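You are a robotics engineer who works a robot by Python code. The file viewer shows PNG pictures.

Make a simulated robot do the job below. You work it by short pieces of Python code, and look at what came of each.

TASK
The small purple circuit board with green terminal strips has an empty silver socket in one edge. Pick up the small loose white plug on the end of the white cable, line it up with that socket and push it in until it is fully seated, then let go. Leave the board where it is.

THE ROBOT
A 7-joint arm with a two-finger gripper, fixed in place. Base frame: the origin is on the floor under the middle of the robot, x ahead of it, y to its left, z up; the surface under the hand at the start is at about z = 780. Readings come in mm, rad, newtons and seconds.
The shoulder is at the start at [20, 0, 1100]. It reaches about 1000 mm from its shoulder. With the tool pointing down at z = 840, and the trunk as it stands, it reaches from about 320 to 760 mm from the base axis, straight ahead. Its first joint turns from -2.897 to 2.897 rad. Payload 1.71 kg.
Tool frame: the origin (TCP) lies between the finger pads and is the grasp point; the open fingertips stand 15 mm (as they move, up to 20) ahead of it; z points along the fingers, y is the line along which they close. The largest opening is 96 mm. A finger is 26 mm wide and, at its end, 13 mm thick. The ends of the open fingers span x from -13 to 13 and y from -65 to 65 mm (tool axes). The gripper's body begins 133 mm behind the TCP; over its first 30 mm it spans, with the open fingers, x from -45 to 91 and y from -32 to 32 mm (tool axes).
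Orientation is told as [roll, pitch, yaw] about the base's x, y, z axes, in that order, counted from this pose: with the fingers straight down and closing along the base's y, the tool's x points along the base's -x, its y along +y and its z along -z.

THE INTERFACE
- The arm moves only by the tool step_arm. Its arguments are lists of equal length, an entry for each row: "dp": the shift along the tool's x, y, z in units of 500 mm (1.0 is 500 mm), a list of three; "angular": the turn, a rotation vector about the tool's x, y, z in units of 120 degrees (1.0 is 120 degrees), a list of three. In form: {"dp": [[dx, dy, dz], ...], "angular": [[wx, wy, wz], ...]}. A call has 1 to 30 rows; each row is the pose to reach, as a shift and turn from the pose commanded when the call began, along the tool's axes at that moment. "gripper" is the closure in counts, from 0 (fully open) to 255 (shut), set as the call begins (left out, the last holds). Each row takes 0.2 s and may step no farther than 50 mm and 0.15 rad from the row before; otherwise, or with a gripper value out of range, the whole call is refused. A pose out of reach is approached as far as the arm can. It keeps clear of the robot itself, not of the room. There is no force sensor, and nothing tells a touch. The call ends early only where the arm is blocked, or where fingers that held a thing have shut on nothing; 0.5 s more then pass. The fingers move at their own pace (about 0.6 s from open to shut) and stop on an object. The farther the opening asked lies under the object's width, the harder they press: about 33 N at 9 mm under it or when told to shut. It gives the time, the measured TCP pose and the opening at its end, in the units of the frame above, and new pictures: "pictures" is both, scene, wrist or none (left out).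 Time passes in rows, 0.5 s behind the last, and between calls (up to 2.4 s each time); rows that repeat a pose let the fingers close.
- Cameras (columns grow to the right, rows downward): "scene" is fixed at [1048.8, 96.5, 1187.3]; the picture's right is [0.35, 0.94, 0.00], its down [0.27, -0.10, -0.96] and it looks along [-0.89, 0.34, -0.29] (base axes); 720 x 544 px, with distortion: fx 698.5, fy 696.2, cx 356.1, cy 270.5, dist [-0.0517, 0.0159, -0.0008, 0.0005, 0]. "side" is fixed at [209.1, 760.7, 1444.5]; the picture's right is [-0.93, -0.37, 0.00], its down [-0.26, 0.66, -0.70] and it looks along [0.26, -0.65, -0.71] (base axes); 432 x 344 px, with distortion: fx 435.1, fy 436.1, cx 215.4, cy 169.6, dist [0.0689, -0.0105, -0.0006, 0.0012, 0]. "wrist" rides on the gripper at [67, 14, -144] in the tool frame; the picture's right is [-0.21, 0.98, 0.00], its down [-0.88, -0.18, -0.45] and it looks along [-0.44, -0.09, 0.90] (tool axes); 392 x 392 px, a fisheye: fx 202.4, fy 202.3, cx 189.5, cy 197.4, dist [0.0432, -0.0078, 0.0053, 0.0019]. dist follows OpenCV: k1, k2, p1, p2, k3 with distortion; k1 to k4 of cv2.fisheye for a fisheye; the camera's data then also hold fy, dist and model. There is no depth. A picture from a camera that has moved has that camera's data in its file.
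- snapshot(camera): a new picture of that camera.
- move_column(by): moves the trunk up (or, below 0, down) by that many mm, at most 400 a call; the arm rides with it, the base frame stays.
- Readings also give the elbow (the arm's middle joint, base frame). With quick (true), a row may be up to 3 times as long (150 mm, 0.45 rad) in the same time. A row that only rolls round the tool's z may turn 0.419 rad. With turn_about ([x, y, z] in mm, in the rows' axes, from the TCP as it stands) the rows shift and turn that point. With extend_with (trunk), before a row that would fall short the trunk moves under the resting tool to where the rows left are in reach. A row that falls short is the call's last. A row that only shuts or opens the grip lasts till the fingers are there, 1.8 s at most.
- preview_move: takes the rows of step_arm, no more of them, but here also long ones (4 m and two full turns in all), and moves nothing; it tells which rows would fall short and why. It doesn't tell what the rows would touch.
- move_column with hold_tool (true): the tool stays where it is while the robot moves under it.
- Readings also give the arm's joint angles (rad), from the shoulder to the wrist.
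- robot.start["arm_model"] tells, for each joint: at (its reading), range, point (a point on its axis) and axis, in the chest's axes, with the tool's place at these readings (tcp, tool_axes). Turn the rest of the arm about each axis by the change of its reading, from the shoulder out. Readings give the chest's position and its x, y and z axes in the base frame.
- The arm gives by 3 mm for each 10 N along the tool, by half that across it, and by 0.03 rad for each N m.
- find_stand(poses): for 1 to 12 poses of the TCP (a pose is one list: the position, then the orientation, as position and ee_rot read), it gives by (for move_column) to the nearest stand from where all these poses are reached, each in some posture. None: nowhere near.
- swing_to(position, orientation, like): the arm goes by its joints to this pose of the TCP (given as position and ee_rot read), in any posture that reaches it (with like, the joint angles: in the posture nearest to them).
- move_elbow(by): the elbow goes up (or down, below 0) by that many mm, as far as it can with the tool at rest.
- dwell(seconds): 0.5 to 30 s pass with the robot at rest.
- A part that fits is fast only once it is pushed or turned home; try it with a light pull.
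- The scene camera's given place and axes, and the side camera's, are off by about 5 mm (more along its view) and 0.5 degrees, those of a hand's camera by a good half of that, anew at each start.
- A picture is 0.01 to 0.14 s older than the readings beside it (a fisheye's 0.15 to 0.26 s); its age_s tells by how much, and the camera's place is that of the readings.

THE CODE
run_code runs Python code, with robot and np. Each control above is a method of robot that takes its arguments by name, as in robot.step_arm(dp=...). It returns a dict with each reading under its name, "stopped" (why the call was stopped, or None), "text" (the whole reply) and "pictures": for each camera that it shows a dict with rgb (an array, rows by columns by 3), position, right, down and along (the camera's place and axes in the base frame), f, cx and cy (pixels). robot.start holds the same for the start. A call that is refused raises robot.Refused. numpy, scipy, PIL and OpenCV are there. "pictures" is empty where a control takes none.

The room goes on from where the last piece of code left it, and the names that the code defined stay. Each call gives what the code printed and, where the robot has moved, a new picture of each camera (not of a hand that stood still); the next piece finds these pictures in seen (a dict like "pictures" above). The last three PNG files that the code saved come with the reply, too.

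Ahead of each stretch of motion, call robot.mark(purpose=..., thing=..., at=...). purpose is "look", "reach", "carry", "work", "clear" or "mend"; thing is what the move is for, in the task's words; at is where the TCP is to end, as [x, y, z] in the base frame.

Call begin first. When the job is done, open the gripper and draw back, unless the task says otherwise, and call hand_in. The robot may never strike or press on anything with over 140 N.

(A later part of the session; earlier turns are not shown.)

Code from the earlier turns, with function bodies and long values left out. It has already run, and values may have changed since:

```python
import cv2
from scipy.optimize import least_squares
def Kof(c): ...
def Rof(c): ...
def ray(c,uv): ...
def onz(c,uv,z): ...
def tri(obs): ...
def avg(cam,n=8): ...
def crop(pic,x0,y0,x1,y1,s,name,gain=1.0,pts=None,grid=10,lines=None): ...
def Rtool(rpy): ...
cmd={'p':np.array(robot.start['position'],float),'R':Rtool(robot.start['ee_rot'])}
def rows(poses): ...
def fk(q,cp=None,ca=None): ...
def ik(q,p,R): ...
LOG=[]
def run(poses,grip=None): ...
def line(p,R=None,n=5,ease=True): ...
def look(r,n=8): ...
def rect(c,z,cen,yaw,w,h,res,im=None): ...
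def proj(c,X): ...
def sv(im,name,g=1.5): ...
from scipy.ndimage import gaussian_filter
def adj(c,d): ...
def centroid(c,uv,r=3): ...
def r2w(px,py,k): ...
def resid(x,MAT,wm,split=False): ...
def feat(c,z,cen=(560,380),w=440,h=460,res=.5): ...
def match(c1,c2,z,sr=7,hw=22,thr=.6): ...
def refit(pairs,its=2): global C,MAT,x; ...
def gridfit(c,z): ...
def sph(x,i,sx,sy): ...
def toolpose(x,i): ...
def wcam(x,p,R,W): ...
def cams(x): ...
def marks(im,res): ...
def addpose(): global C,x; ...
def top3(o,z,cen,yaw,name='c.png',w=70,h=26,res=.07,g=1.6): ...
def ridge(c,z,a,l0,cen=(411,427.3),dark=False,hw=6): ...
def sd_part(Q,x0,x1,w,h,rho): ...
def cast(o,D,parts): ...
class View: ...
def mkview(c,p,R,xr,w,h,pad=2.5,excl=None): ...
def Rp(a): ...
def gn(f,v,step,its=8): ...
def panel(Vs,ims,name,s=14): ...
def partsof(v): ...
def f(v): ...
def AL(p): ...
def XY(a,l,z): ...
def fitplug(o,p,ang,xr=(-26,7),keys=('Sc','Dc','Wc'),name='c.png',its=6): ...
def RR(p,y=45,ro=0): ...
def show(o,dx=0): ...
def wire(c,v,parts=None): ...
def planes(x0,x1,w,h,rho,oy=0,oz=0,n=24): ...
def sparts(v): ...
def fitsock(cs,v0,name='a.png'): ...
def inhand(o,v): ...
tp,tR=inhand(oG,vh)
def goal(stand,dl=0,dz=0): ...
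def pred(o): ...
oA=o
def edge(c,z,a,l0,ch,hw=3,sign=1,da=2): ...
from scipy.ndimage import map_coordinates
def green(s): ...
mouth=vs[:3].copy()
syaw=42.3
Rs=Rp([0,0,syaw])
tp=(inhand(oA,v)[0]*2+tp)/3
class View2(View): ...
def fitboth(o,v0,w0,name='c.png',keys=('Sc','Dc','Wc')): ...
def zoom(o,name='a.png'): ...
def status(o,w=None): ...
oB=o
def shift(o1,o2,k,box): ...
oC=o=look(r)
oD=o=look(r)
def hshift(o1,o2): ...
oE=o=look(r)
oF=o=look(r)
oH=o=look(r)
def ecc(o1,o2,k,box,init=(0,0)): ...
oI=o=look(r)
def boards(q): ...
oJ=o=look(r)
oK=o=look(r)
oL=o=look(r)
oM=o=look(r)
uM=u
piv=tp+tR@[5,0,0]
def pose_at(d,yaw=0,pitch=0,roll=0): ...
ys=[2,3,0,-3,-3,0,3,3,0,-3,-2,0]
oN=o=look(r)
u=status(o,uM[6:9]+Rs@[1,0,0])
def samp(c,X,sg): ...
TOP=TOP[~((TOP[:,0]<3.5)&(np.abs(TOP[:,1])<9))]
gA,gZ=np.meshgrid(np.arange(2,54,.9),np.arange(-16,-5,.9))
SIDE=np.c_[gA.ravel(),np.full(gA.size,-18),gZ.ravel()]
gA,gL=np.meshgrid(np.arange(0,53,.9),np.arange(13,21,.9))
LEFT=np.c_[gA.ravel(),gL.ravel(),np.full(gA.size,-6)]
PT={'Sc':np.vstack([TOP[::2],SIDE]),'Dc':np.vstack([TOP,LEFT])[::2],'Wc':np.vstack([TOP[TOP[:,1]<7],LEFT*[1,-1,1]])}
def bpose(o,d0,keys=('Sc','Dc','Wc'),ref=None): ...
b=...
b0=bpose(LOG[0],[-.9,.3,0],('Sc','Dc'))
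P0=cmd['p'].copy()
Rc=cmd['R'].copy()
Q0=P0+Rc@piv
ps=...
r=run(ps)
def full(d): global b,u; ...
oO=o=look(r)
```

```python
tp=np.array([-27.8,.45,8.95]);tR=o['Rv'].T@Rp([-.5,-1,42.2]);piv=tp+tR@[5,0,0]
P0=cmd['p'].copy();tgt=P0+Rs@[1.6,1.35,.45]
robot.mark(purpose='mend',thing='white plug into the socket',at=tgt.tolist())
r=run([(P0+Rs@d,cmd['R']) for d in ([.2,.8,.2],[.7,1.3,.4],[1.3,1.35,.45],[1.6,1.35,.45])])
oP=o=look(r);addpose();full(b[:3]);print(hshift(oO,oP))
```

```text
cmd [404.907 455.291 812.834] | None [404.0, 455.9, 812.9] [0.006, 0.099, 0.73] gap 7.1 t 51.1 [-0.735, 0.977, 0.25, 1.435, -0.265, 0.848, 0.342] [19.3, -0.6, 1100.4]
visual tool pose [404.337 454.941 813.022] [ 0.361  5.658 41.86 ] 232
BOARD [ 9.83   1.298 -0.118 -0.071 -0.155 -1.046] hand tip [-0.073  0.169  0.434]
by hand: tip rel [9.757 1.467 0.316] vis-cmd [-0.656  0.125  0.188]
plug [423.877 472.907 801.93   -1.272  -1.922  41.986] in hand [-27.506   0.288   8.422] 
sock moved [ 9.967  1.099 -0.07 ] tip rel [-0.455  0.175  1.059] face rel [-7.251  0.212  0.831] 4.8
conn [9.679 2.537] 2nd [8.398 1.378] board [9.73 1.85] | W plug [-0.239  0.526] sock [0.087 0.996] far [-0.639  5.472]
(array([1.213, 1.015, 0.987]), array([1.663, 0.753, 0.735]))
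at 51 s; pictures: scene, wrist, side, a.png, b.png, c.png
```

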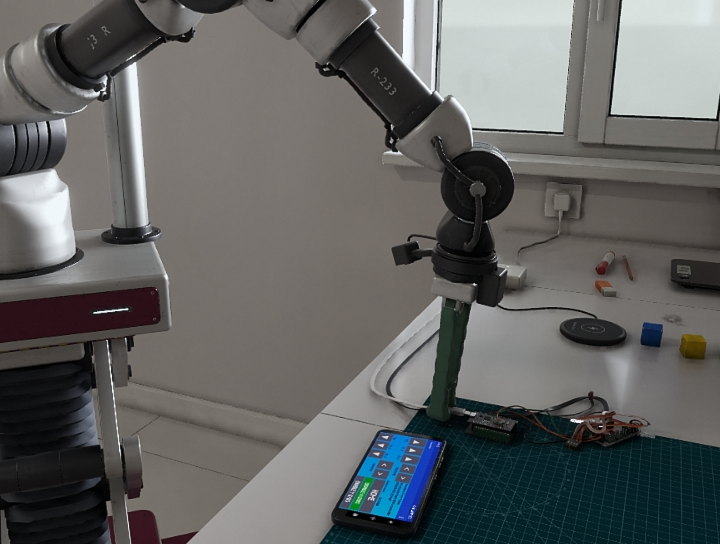

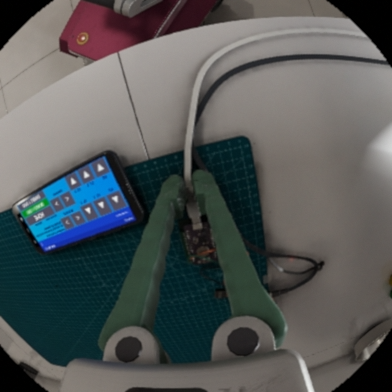

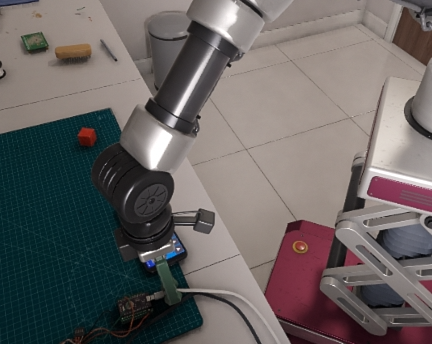

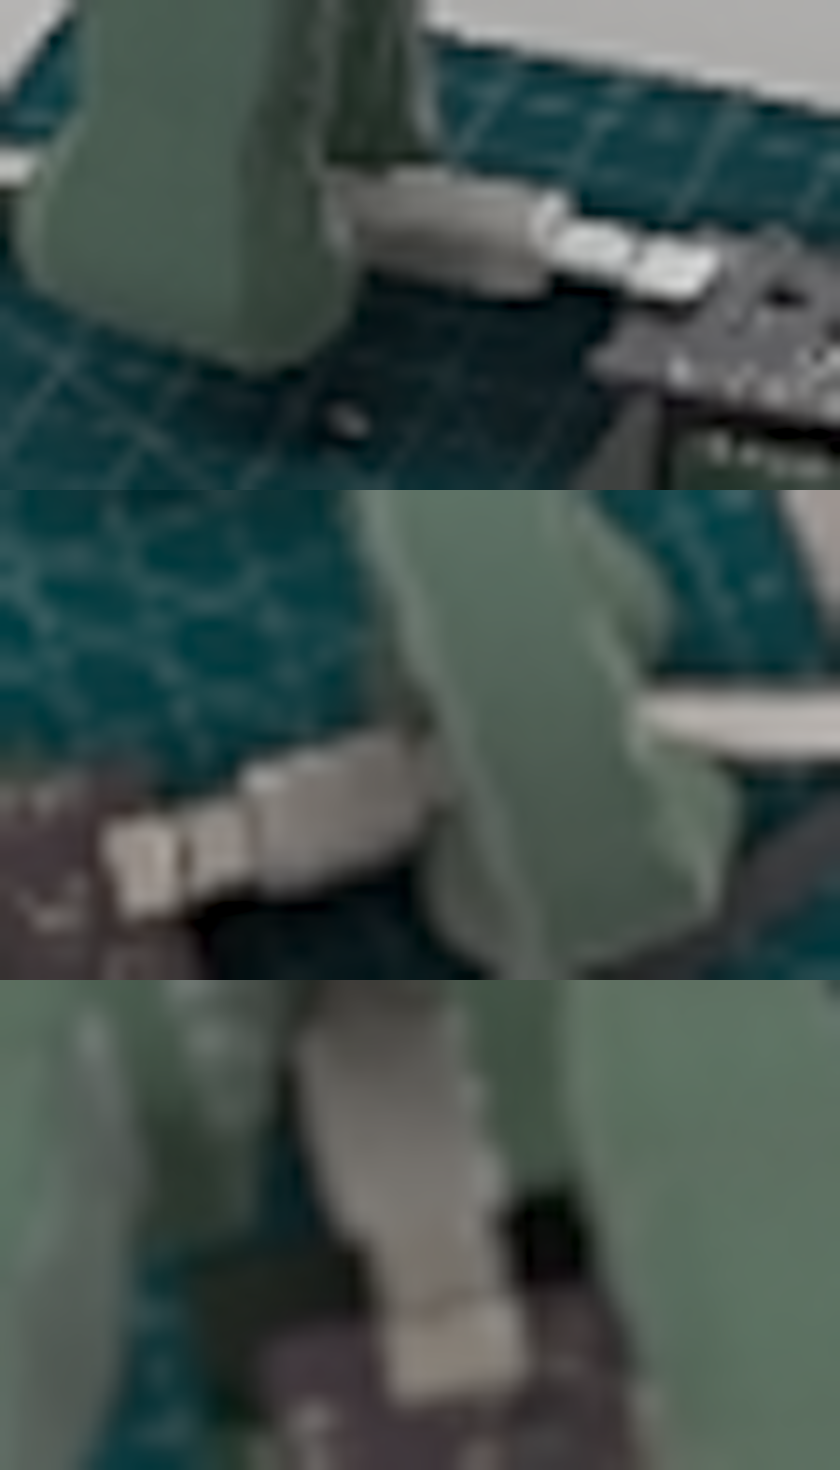

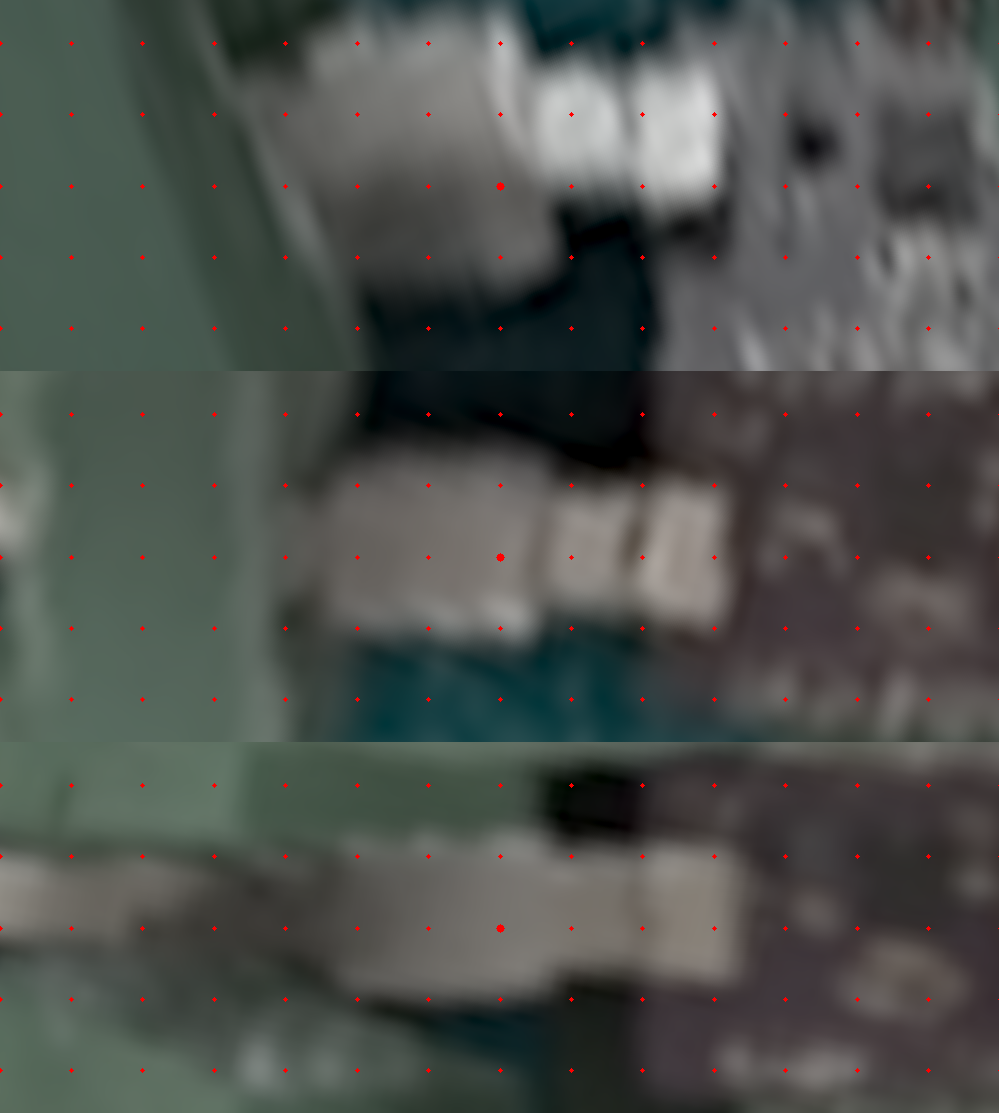

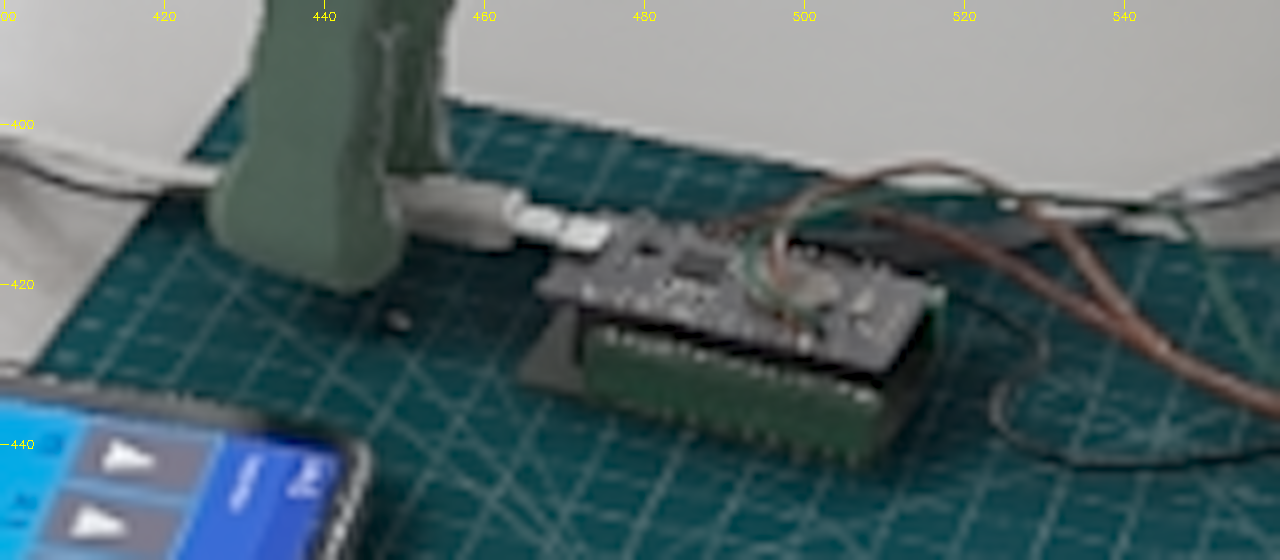

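```python
tp=np.array([-27.7,.4,8.7])
P0=cmd['p'].copy();tgt=P0+Rs@[1.6,-.1,-.7]
robot.mark(purpose='work',thing='white plug into the socket',at=tgt.tolist())
r=run([(P0+Rs@d,cmd['R']) for d in ([.2,-.1,-.6],[.5,-.1,-.9],[1,-.1,-.8],[1.6,-.1,-.7])])
oQ=o=look(r);addpose();full(b[:3]);print(hshift(oP,oQ))
```

```text
cmd [406.157 456.294 812.134] | None [405.2, 456.2, 811.7] [0.007, 0.098, 0.729] gap 7.1 t 52.0 [-0.735, 0.981, 0.25, 1.431, -0.265, 0.85, 0.342] [19.3, -0.6, 1100.4]
visual tool pose [404.755 456.072 812.329] [ 0.374  5.662 41.856] 229
BOARD [ 9.834  1.386 -0.115 -0.05  -0.129 -1.203] hand tip [ 0.917  0.584 -0.006]
by hand: tip rel [10.751  1.97  -0.121] vis-cmd [-1.186  0.78   0.196]
plug [424.319 474.016 800.808  -1.803  -1.051  43.408] in hand [-27.552   0.253   8.848] 
sock moved [ 9.96   1.061 -0.107] tip rel [ 0.626  0.905 -0.13 ] face rel [-6.171  0.773 -0.255] 4.5
conn [9.681 2.542] 2nd [8.399 1.375] board [9.729 1.849] | W plug [-0.249  0.774] sock [-0.044  0.981] far [-0.996  5.176]
(array([ 0.664,  0.274, -0.909]), array([ 0.758,  0.371, -1.056]))
at 52 s; pictures: scene, wrist, side, a.png, b.png, c.png
```

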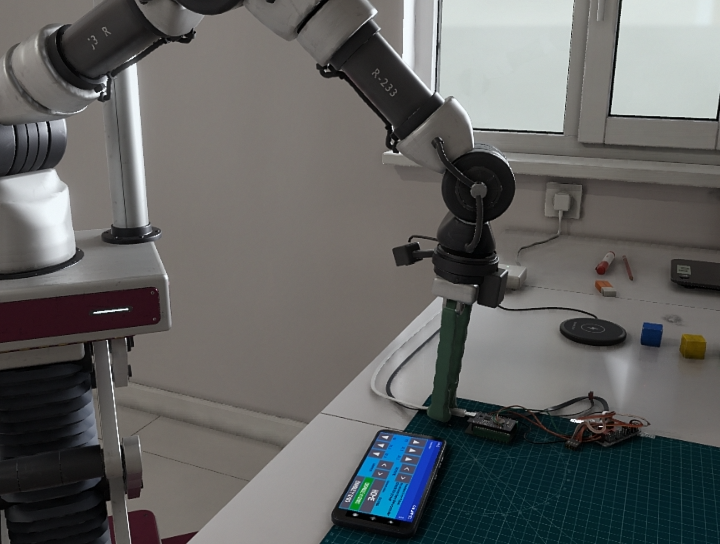

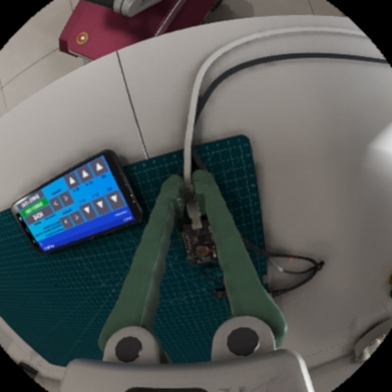

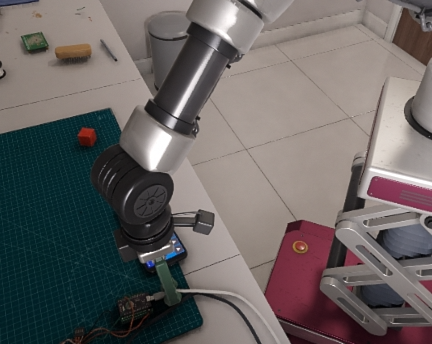

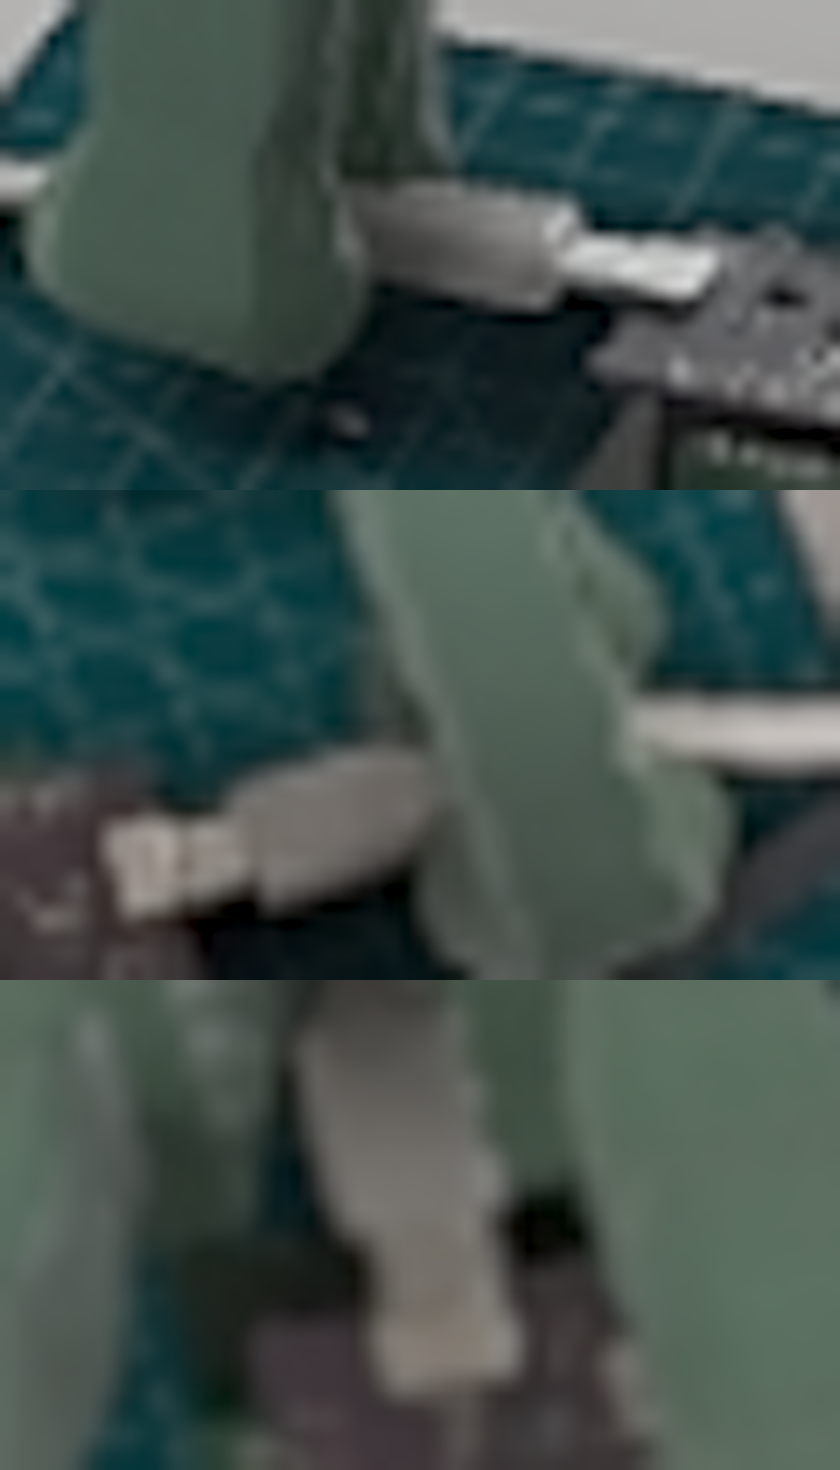

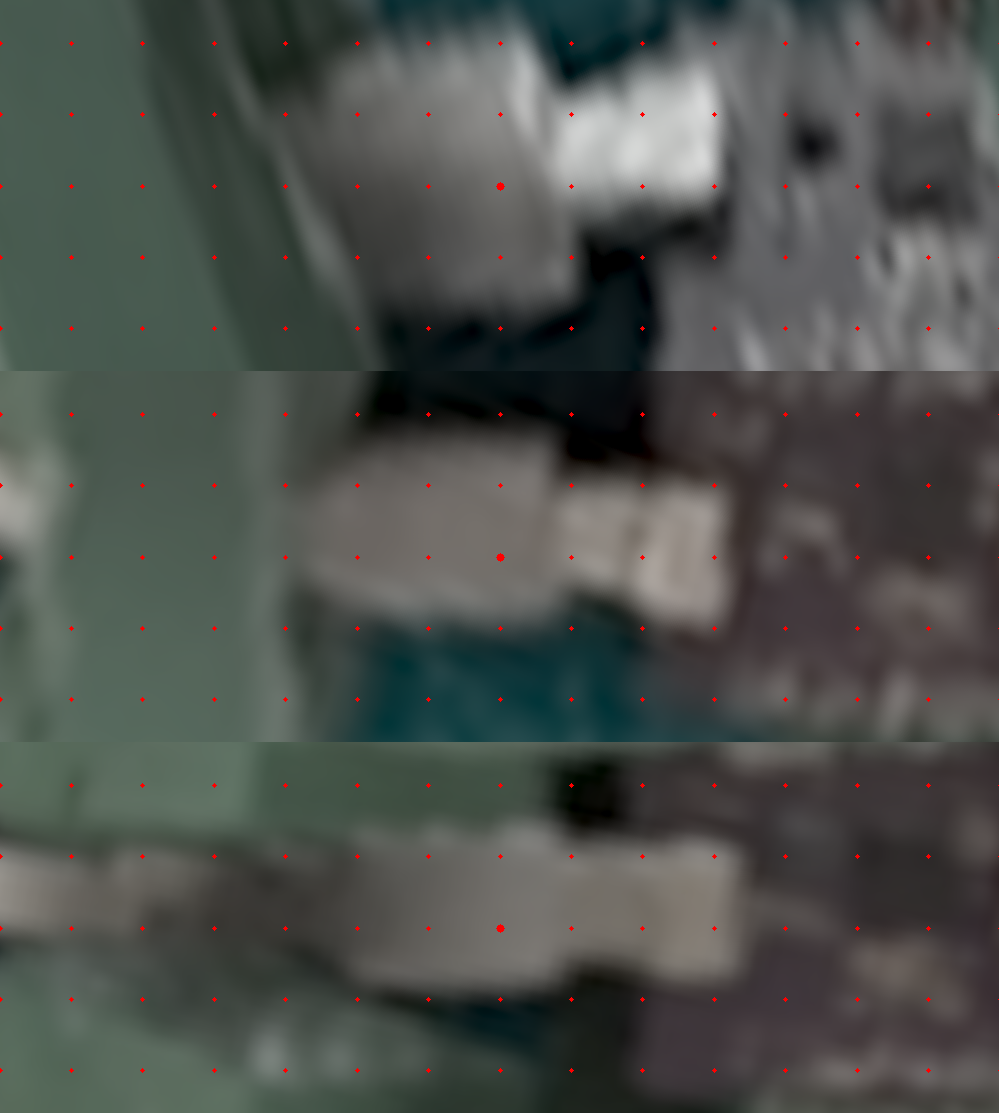

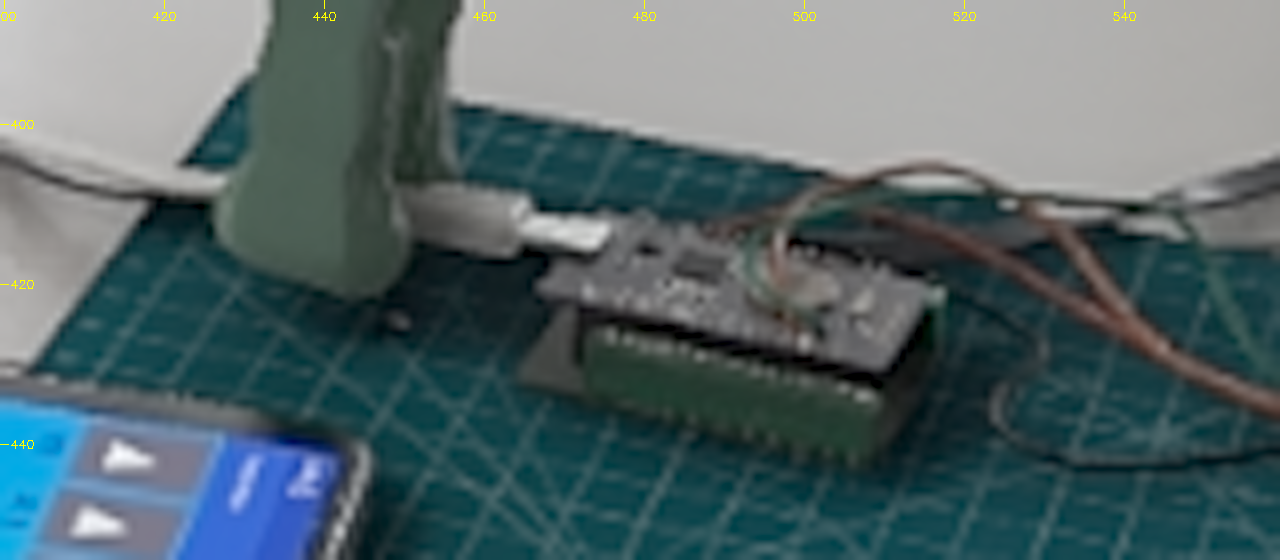

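```python
P0=cmd['p'].copy();Rc=cmd['R'].copy();Q0=P0+Rc@piv
ps=[pose_at(d,y) for d,y in (([.2,-.7,.1],-.4),([.8,-.9,.2],-.7),([1.6,-.9,.3],-.7),([2.4,-.85,.35],-.7),([3.2,-.85,.35],-.7),([3.8,-.85,.3],-.7))]
robot.mark(purpose='work',thing='white plug into the socket',at=ps[-1][0].tolist())
r=run(ps)
oR=o=look(r);addpose();full(b[:3]);print(hshift(oQ,oR))
```

```text
cmd [409.278 458.508 812.434] | None [408.9, 458.8, 812.4] [0.007, 0.099, 0.718] gap 7.1 t 53.4 [-0.735, 0.991, 0.248, 1.41, -0.262, 0.86, 0.344] [19.2, -0.7, 1100.4]
visual tool pose [407.919 458.296 811.973] [ 0.439  5.683 41.358] 227
BOARD [10.728  1.174 -0.26   0.057 -1.011 -1.772] hand tip [ 3.857  0.029 -0.228]
by hand: tip rel [14.585  1.204 -0.488] vis-cmd [-1.148  0.757 -0.461]
plug [427.921 476.185 800.461   1.702  -2.13   42.699] in hand [-27.842   0.144   8.799] 
sock moved [10.864  0.637 -0.084] tip rel [ 3.845  0.424 -0.372] face rel [-2.95   0.377 -0.624] 5.2
conn [9.683 2.55 ] 2nd [8.394 1.382] board [10.368  1.875] | W plug [-0.321  0.577] sock [-0.247  1.052] far [-1.709  3.521]
(array([ 4.264, -0.888, -0.247]), array([ 4.026, -0.519, -0.289]))
at 53 s; pictures: scene, wrist, side, a.png, b.png, c.png
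```

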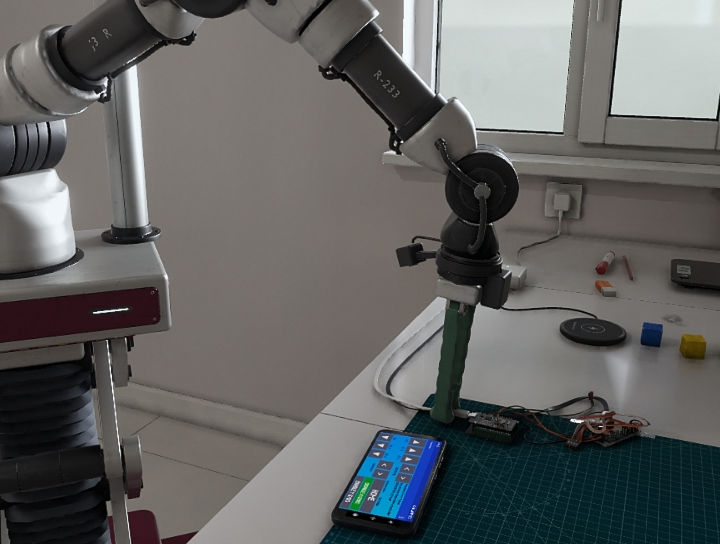

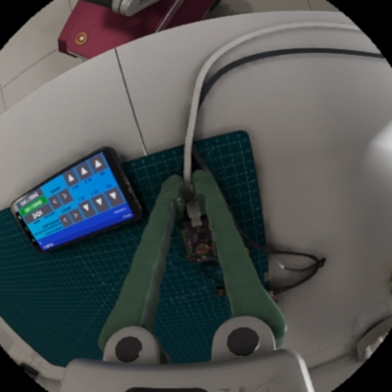

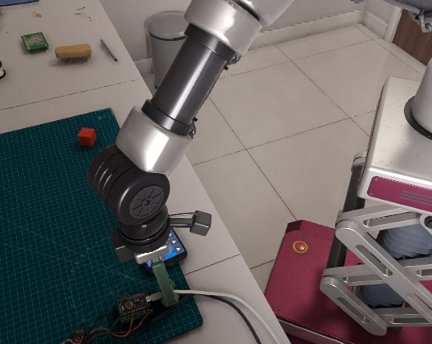

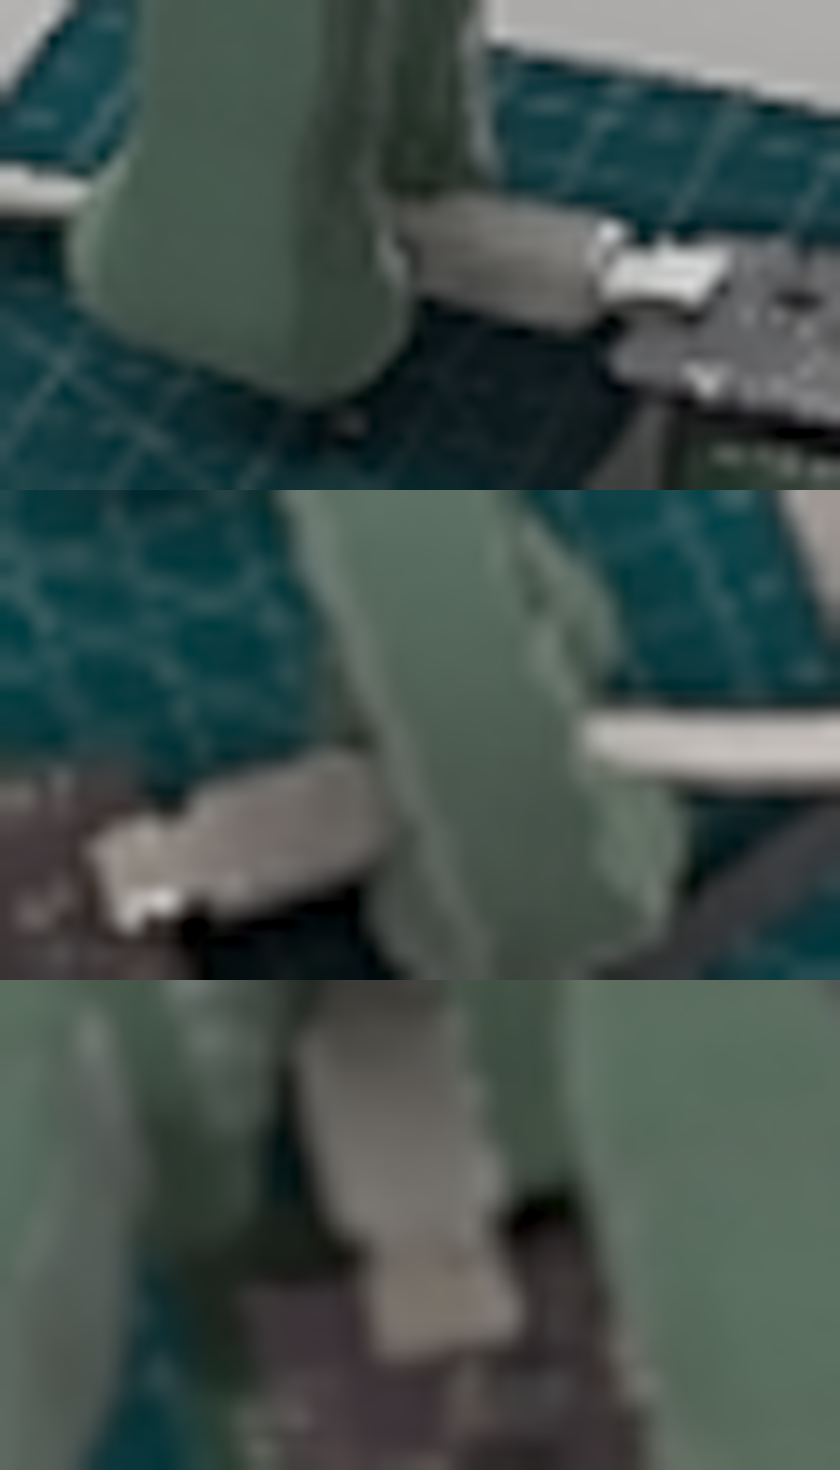

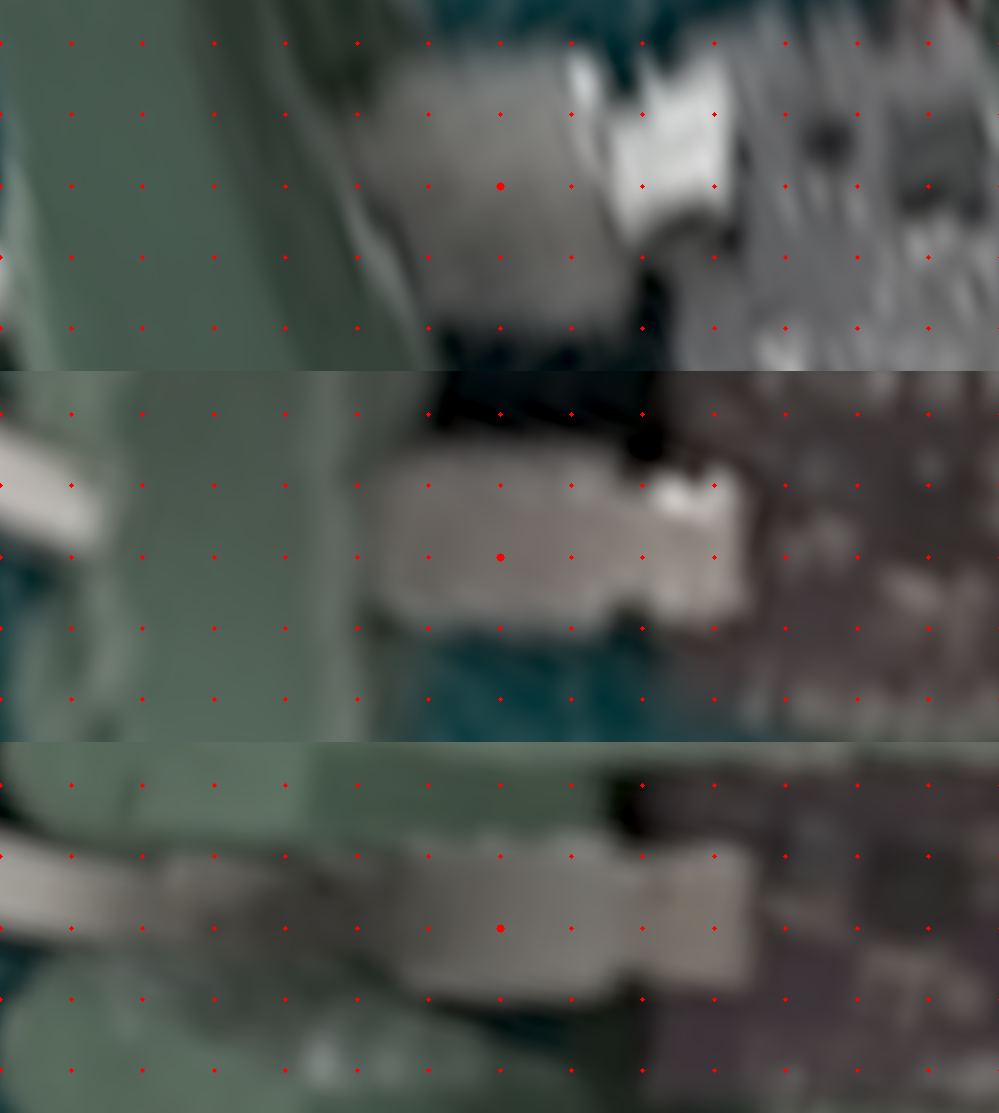

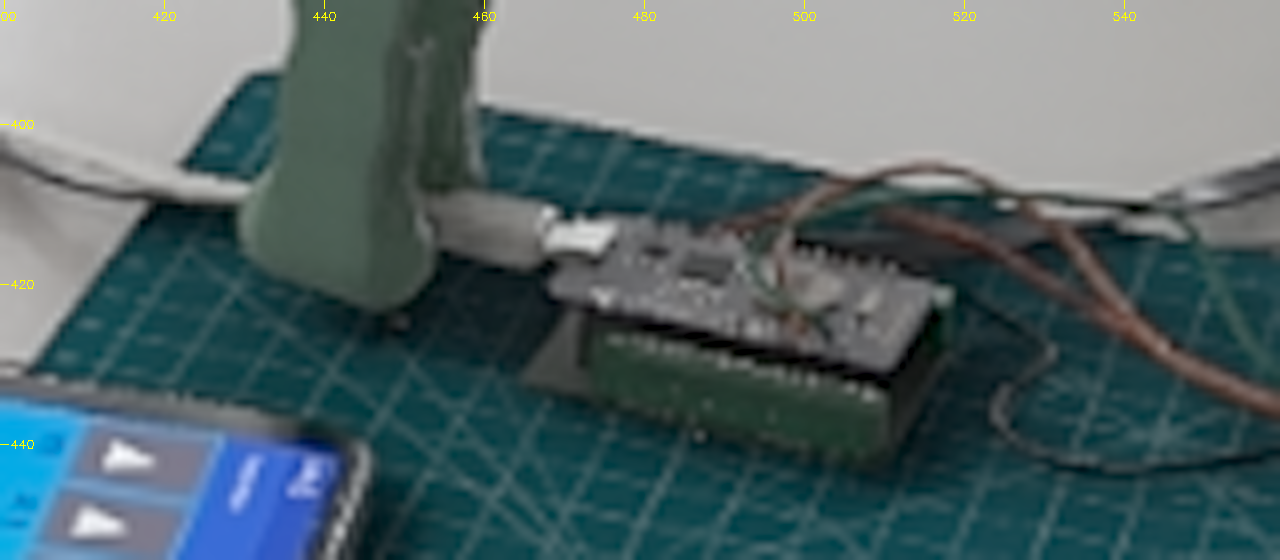

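```python
robot.mark(purpose='mend',thing='white plug, change of grip',at=cmd['p'].tolist())
r=run(line(cmd['p'],None,1),grip=205)
oT=o=look(r);addpose();full(b[:3])
```

```text
cmd [409.278 458.508 812.434] | None [408.5, 460.7, 810.6] [0.007, 0.101, 0.718] gap 18.8 t 53.9 [-0.735, 0.995, 0.25, 1.405, -0.262, 0.864, 0.342] [19.3, -0.6, 1100.4]
visual tool pose [408.667 459.286 811.065] [ 0.477  5.762 41.339] 228
BOARD [11.357  1.111 -0.02  -0.329 -0.045 -1.613] hand tip [ 4.432  0.316 -1.423]
by hand: tip rel [15.789  1.427 -1.443] vis-cmd [ 0.072  0.986 -1.369]
plug [428.121 476.676 800.995  -1.869  -0.134  43.356] in hand [-26.972   0.145   7.401] 
sock moved [11.425  0.553  0.062] tip rel [ 3.765  0.814 -0.221] face rel [-3.034  0.689 -0.237] 4.7
conn [9.699 2.566] 2nd [8.375 1.36 ] board [10.906  2.29 ] | W plug [-0.536  1.256] sock [-0.64   0.994] far [-1.93   3.467]
at 54 s; pictures: scene, wrist, side, a.png, b.png, c.png
```

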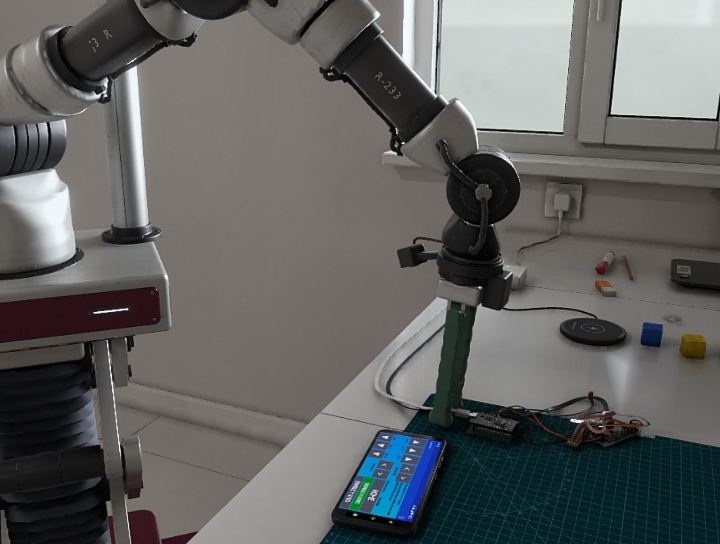

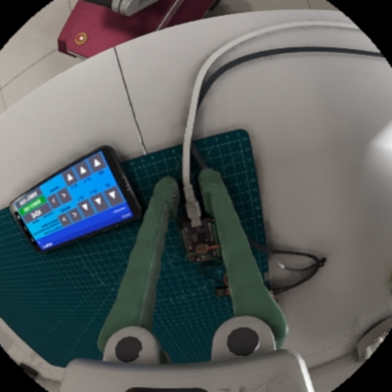

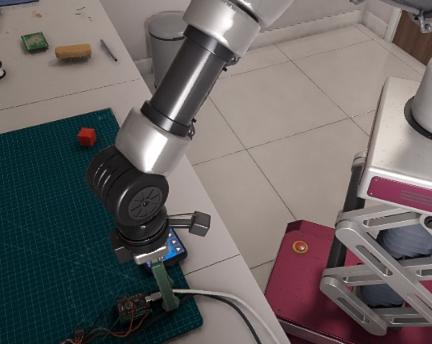

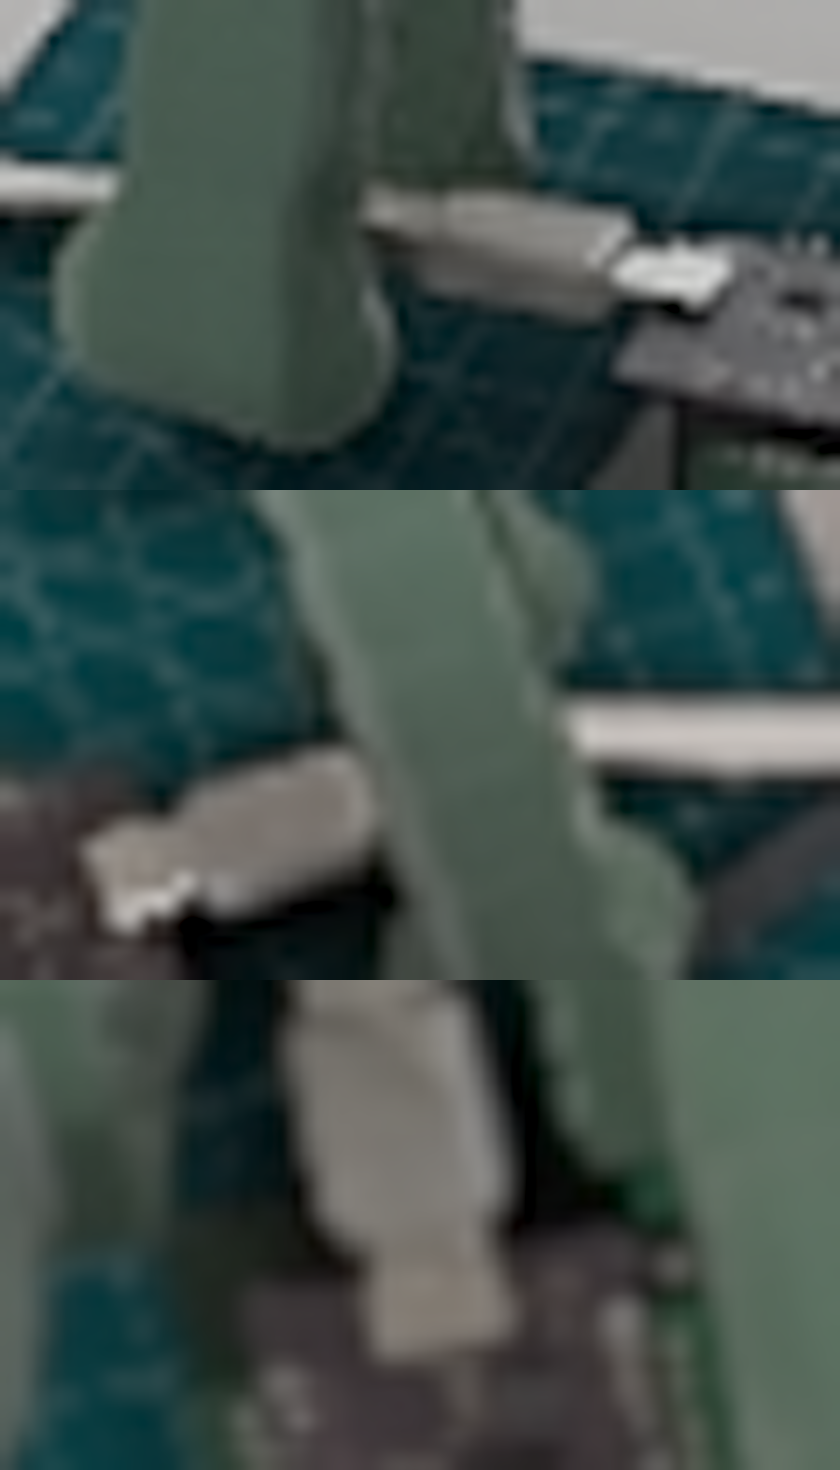

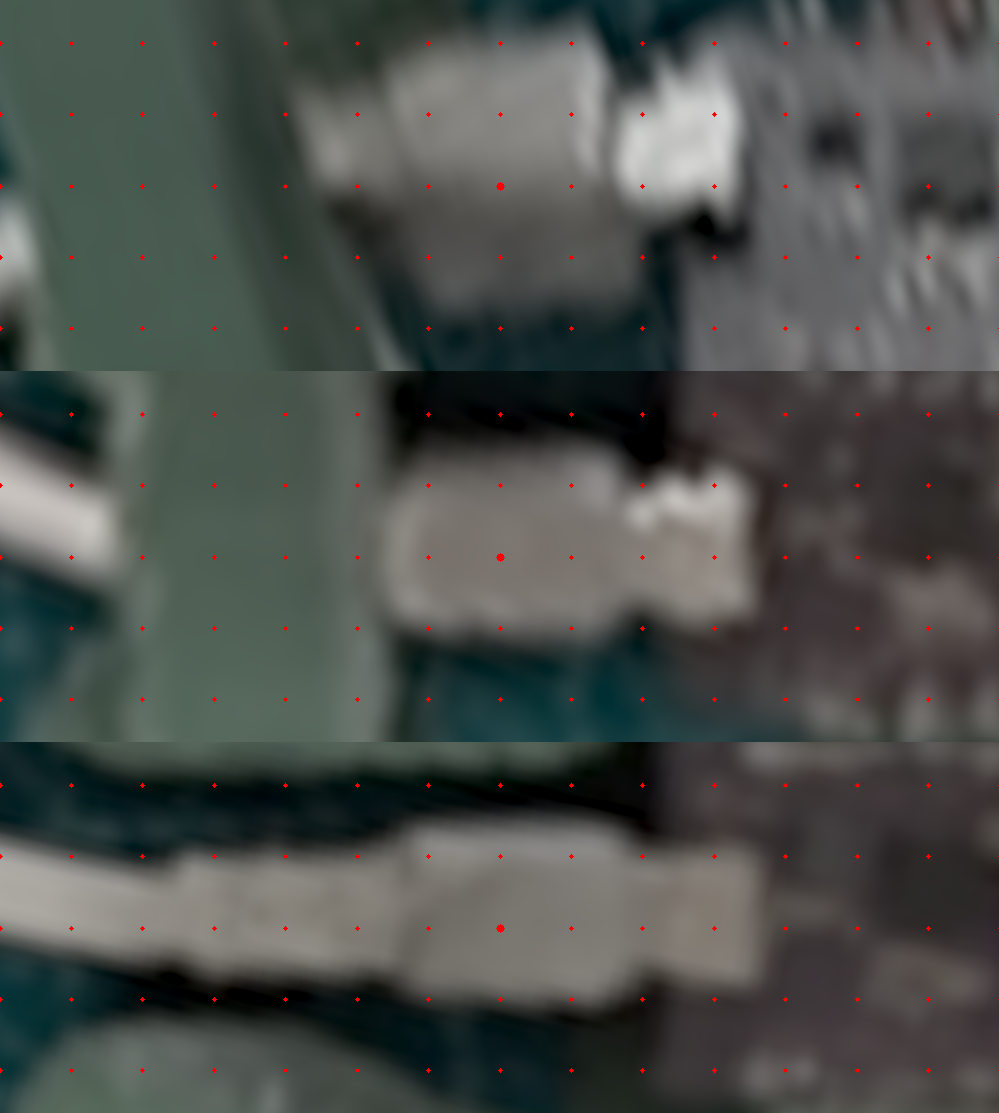

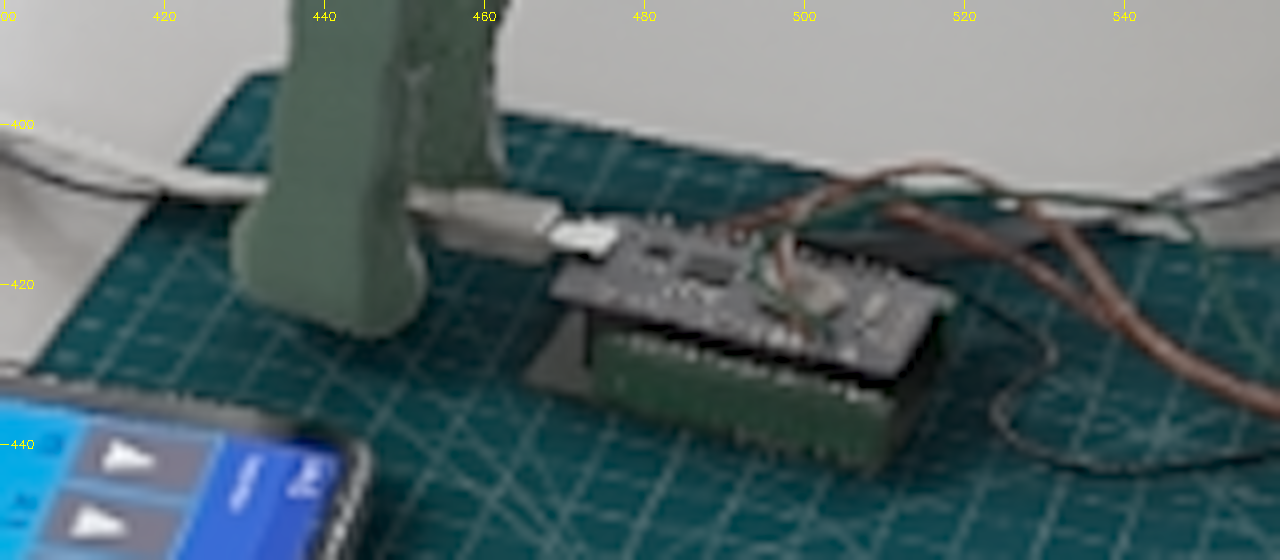

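```python
bT=b.copy();mc=mouth+Rs@[b[0],b[1],0];yc=syaw+b[5];Rb=Rp([0,0,yc])
def BP(a,l,z): return np.r_[(mc+Rb@[a,l,0])[:2],z]
def BL(p): return np.r_[(Rb.T@(np.array(p)-mc))[:2],p[2]]
s0=BL(cmd['p']);print(s0,yc)
tgt=BP(9,-21,846)
robot.mark(purpose='mend',thing='white plug and board, change of grip',at=tgt.tolist())
r=run([(BP(s0[0]+.3,s0[1],z),RR(p_,yc)) for z,p_ in ((816,5.5),(824,4.5),(834,3),(843,1.5))])
ps=line(tgt,RR(0,yc+90),17)
ps=[(p+[0,0,8*np.sin(np.pi*(i+1)/17)],R) for i,(p,R) in enumerate(ps)]
r=run(ps,grip=0)
oU=o=look(r);addpose();print(BL(o['pv']))
b=bpose(o,bT[:3],('Sc','Dc'));print(b)
v=fitplug(o,mc+Rb@[-3,0,-.2],[0,0,yc],name=None);print(BL(v[:3]))
top3(o,801,BP(5,0,0),yc,name='a.png',w=150,h=44,res=.1)
crop(o['S'],385,380,560,455,8,'b.png',1.7,grid=20)
```

```text
[-29.101  -1.444 812.434] 40.68743330644512
cmd [409.505 458.703 843.   ] | None [408.7, 457.6, 842.8] [0.003, 0.025, 0.712] gap 18.8 t 55.1 [-0.74, 0.897, 0.237, 1.501, -0.271, 0.792, 0.374] [19.0, -0.6, 1100.4]
cmd [450.918 468.518 846.   ] | None [450.2, 468.9, 844.7] [0.004, -0.003, 2.276] gap 95.8 t 58.8 [-0.513, 1.028, 0.606, 1.36, -0.658, 0.949, -1.002] [19.4, -0.5, 1100.4]
visual tool pose [450.569 468.189 846.974] [  0.386  -0.008 130.169] 283
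[  8.521 -21.022 846.974]
[11.36   1.215  0.008  0.013  0.059 -1.407]
plug face [428.069 476.411 801.387  -1.65   -1.853  42.86 ] AL [ 46.796  22.657 801.387] sd [0.049 0.047 0.054 0.834 0.218 0.241] 12.2
[ -3.18   -0.119 801.387]
at 59 s; pictures: scene, wrist, side, a.png, b.png
```

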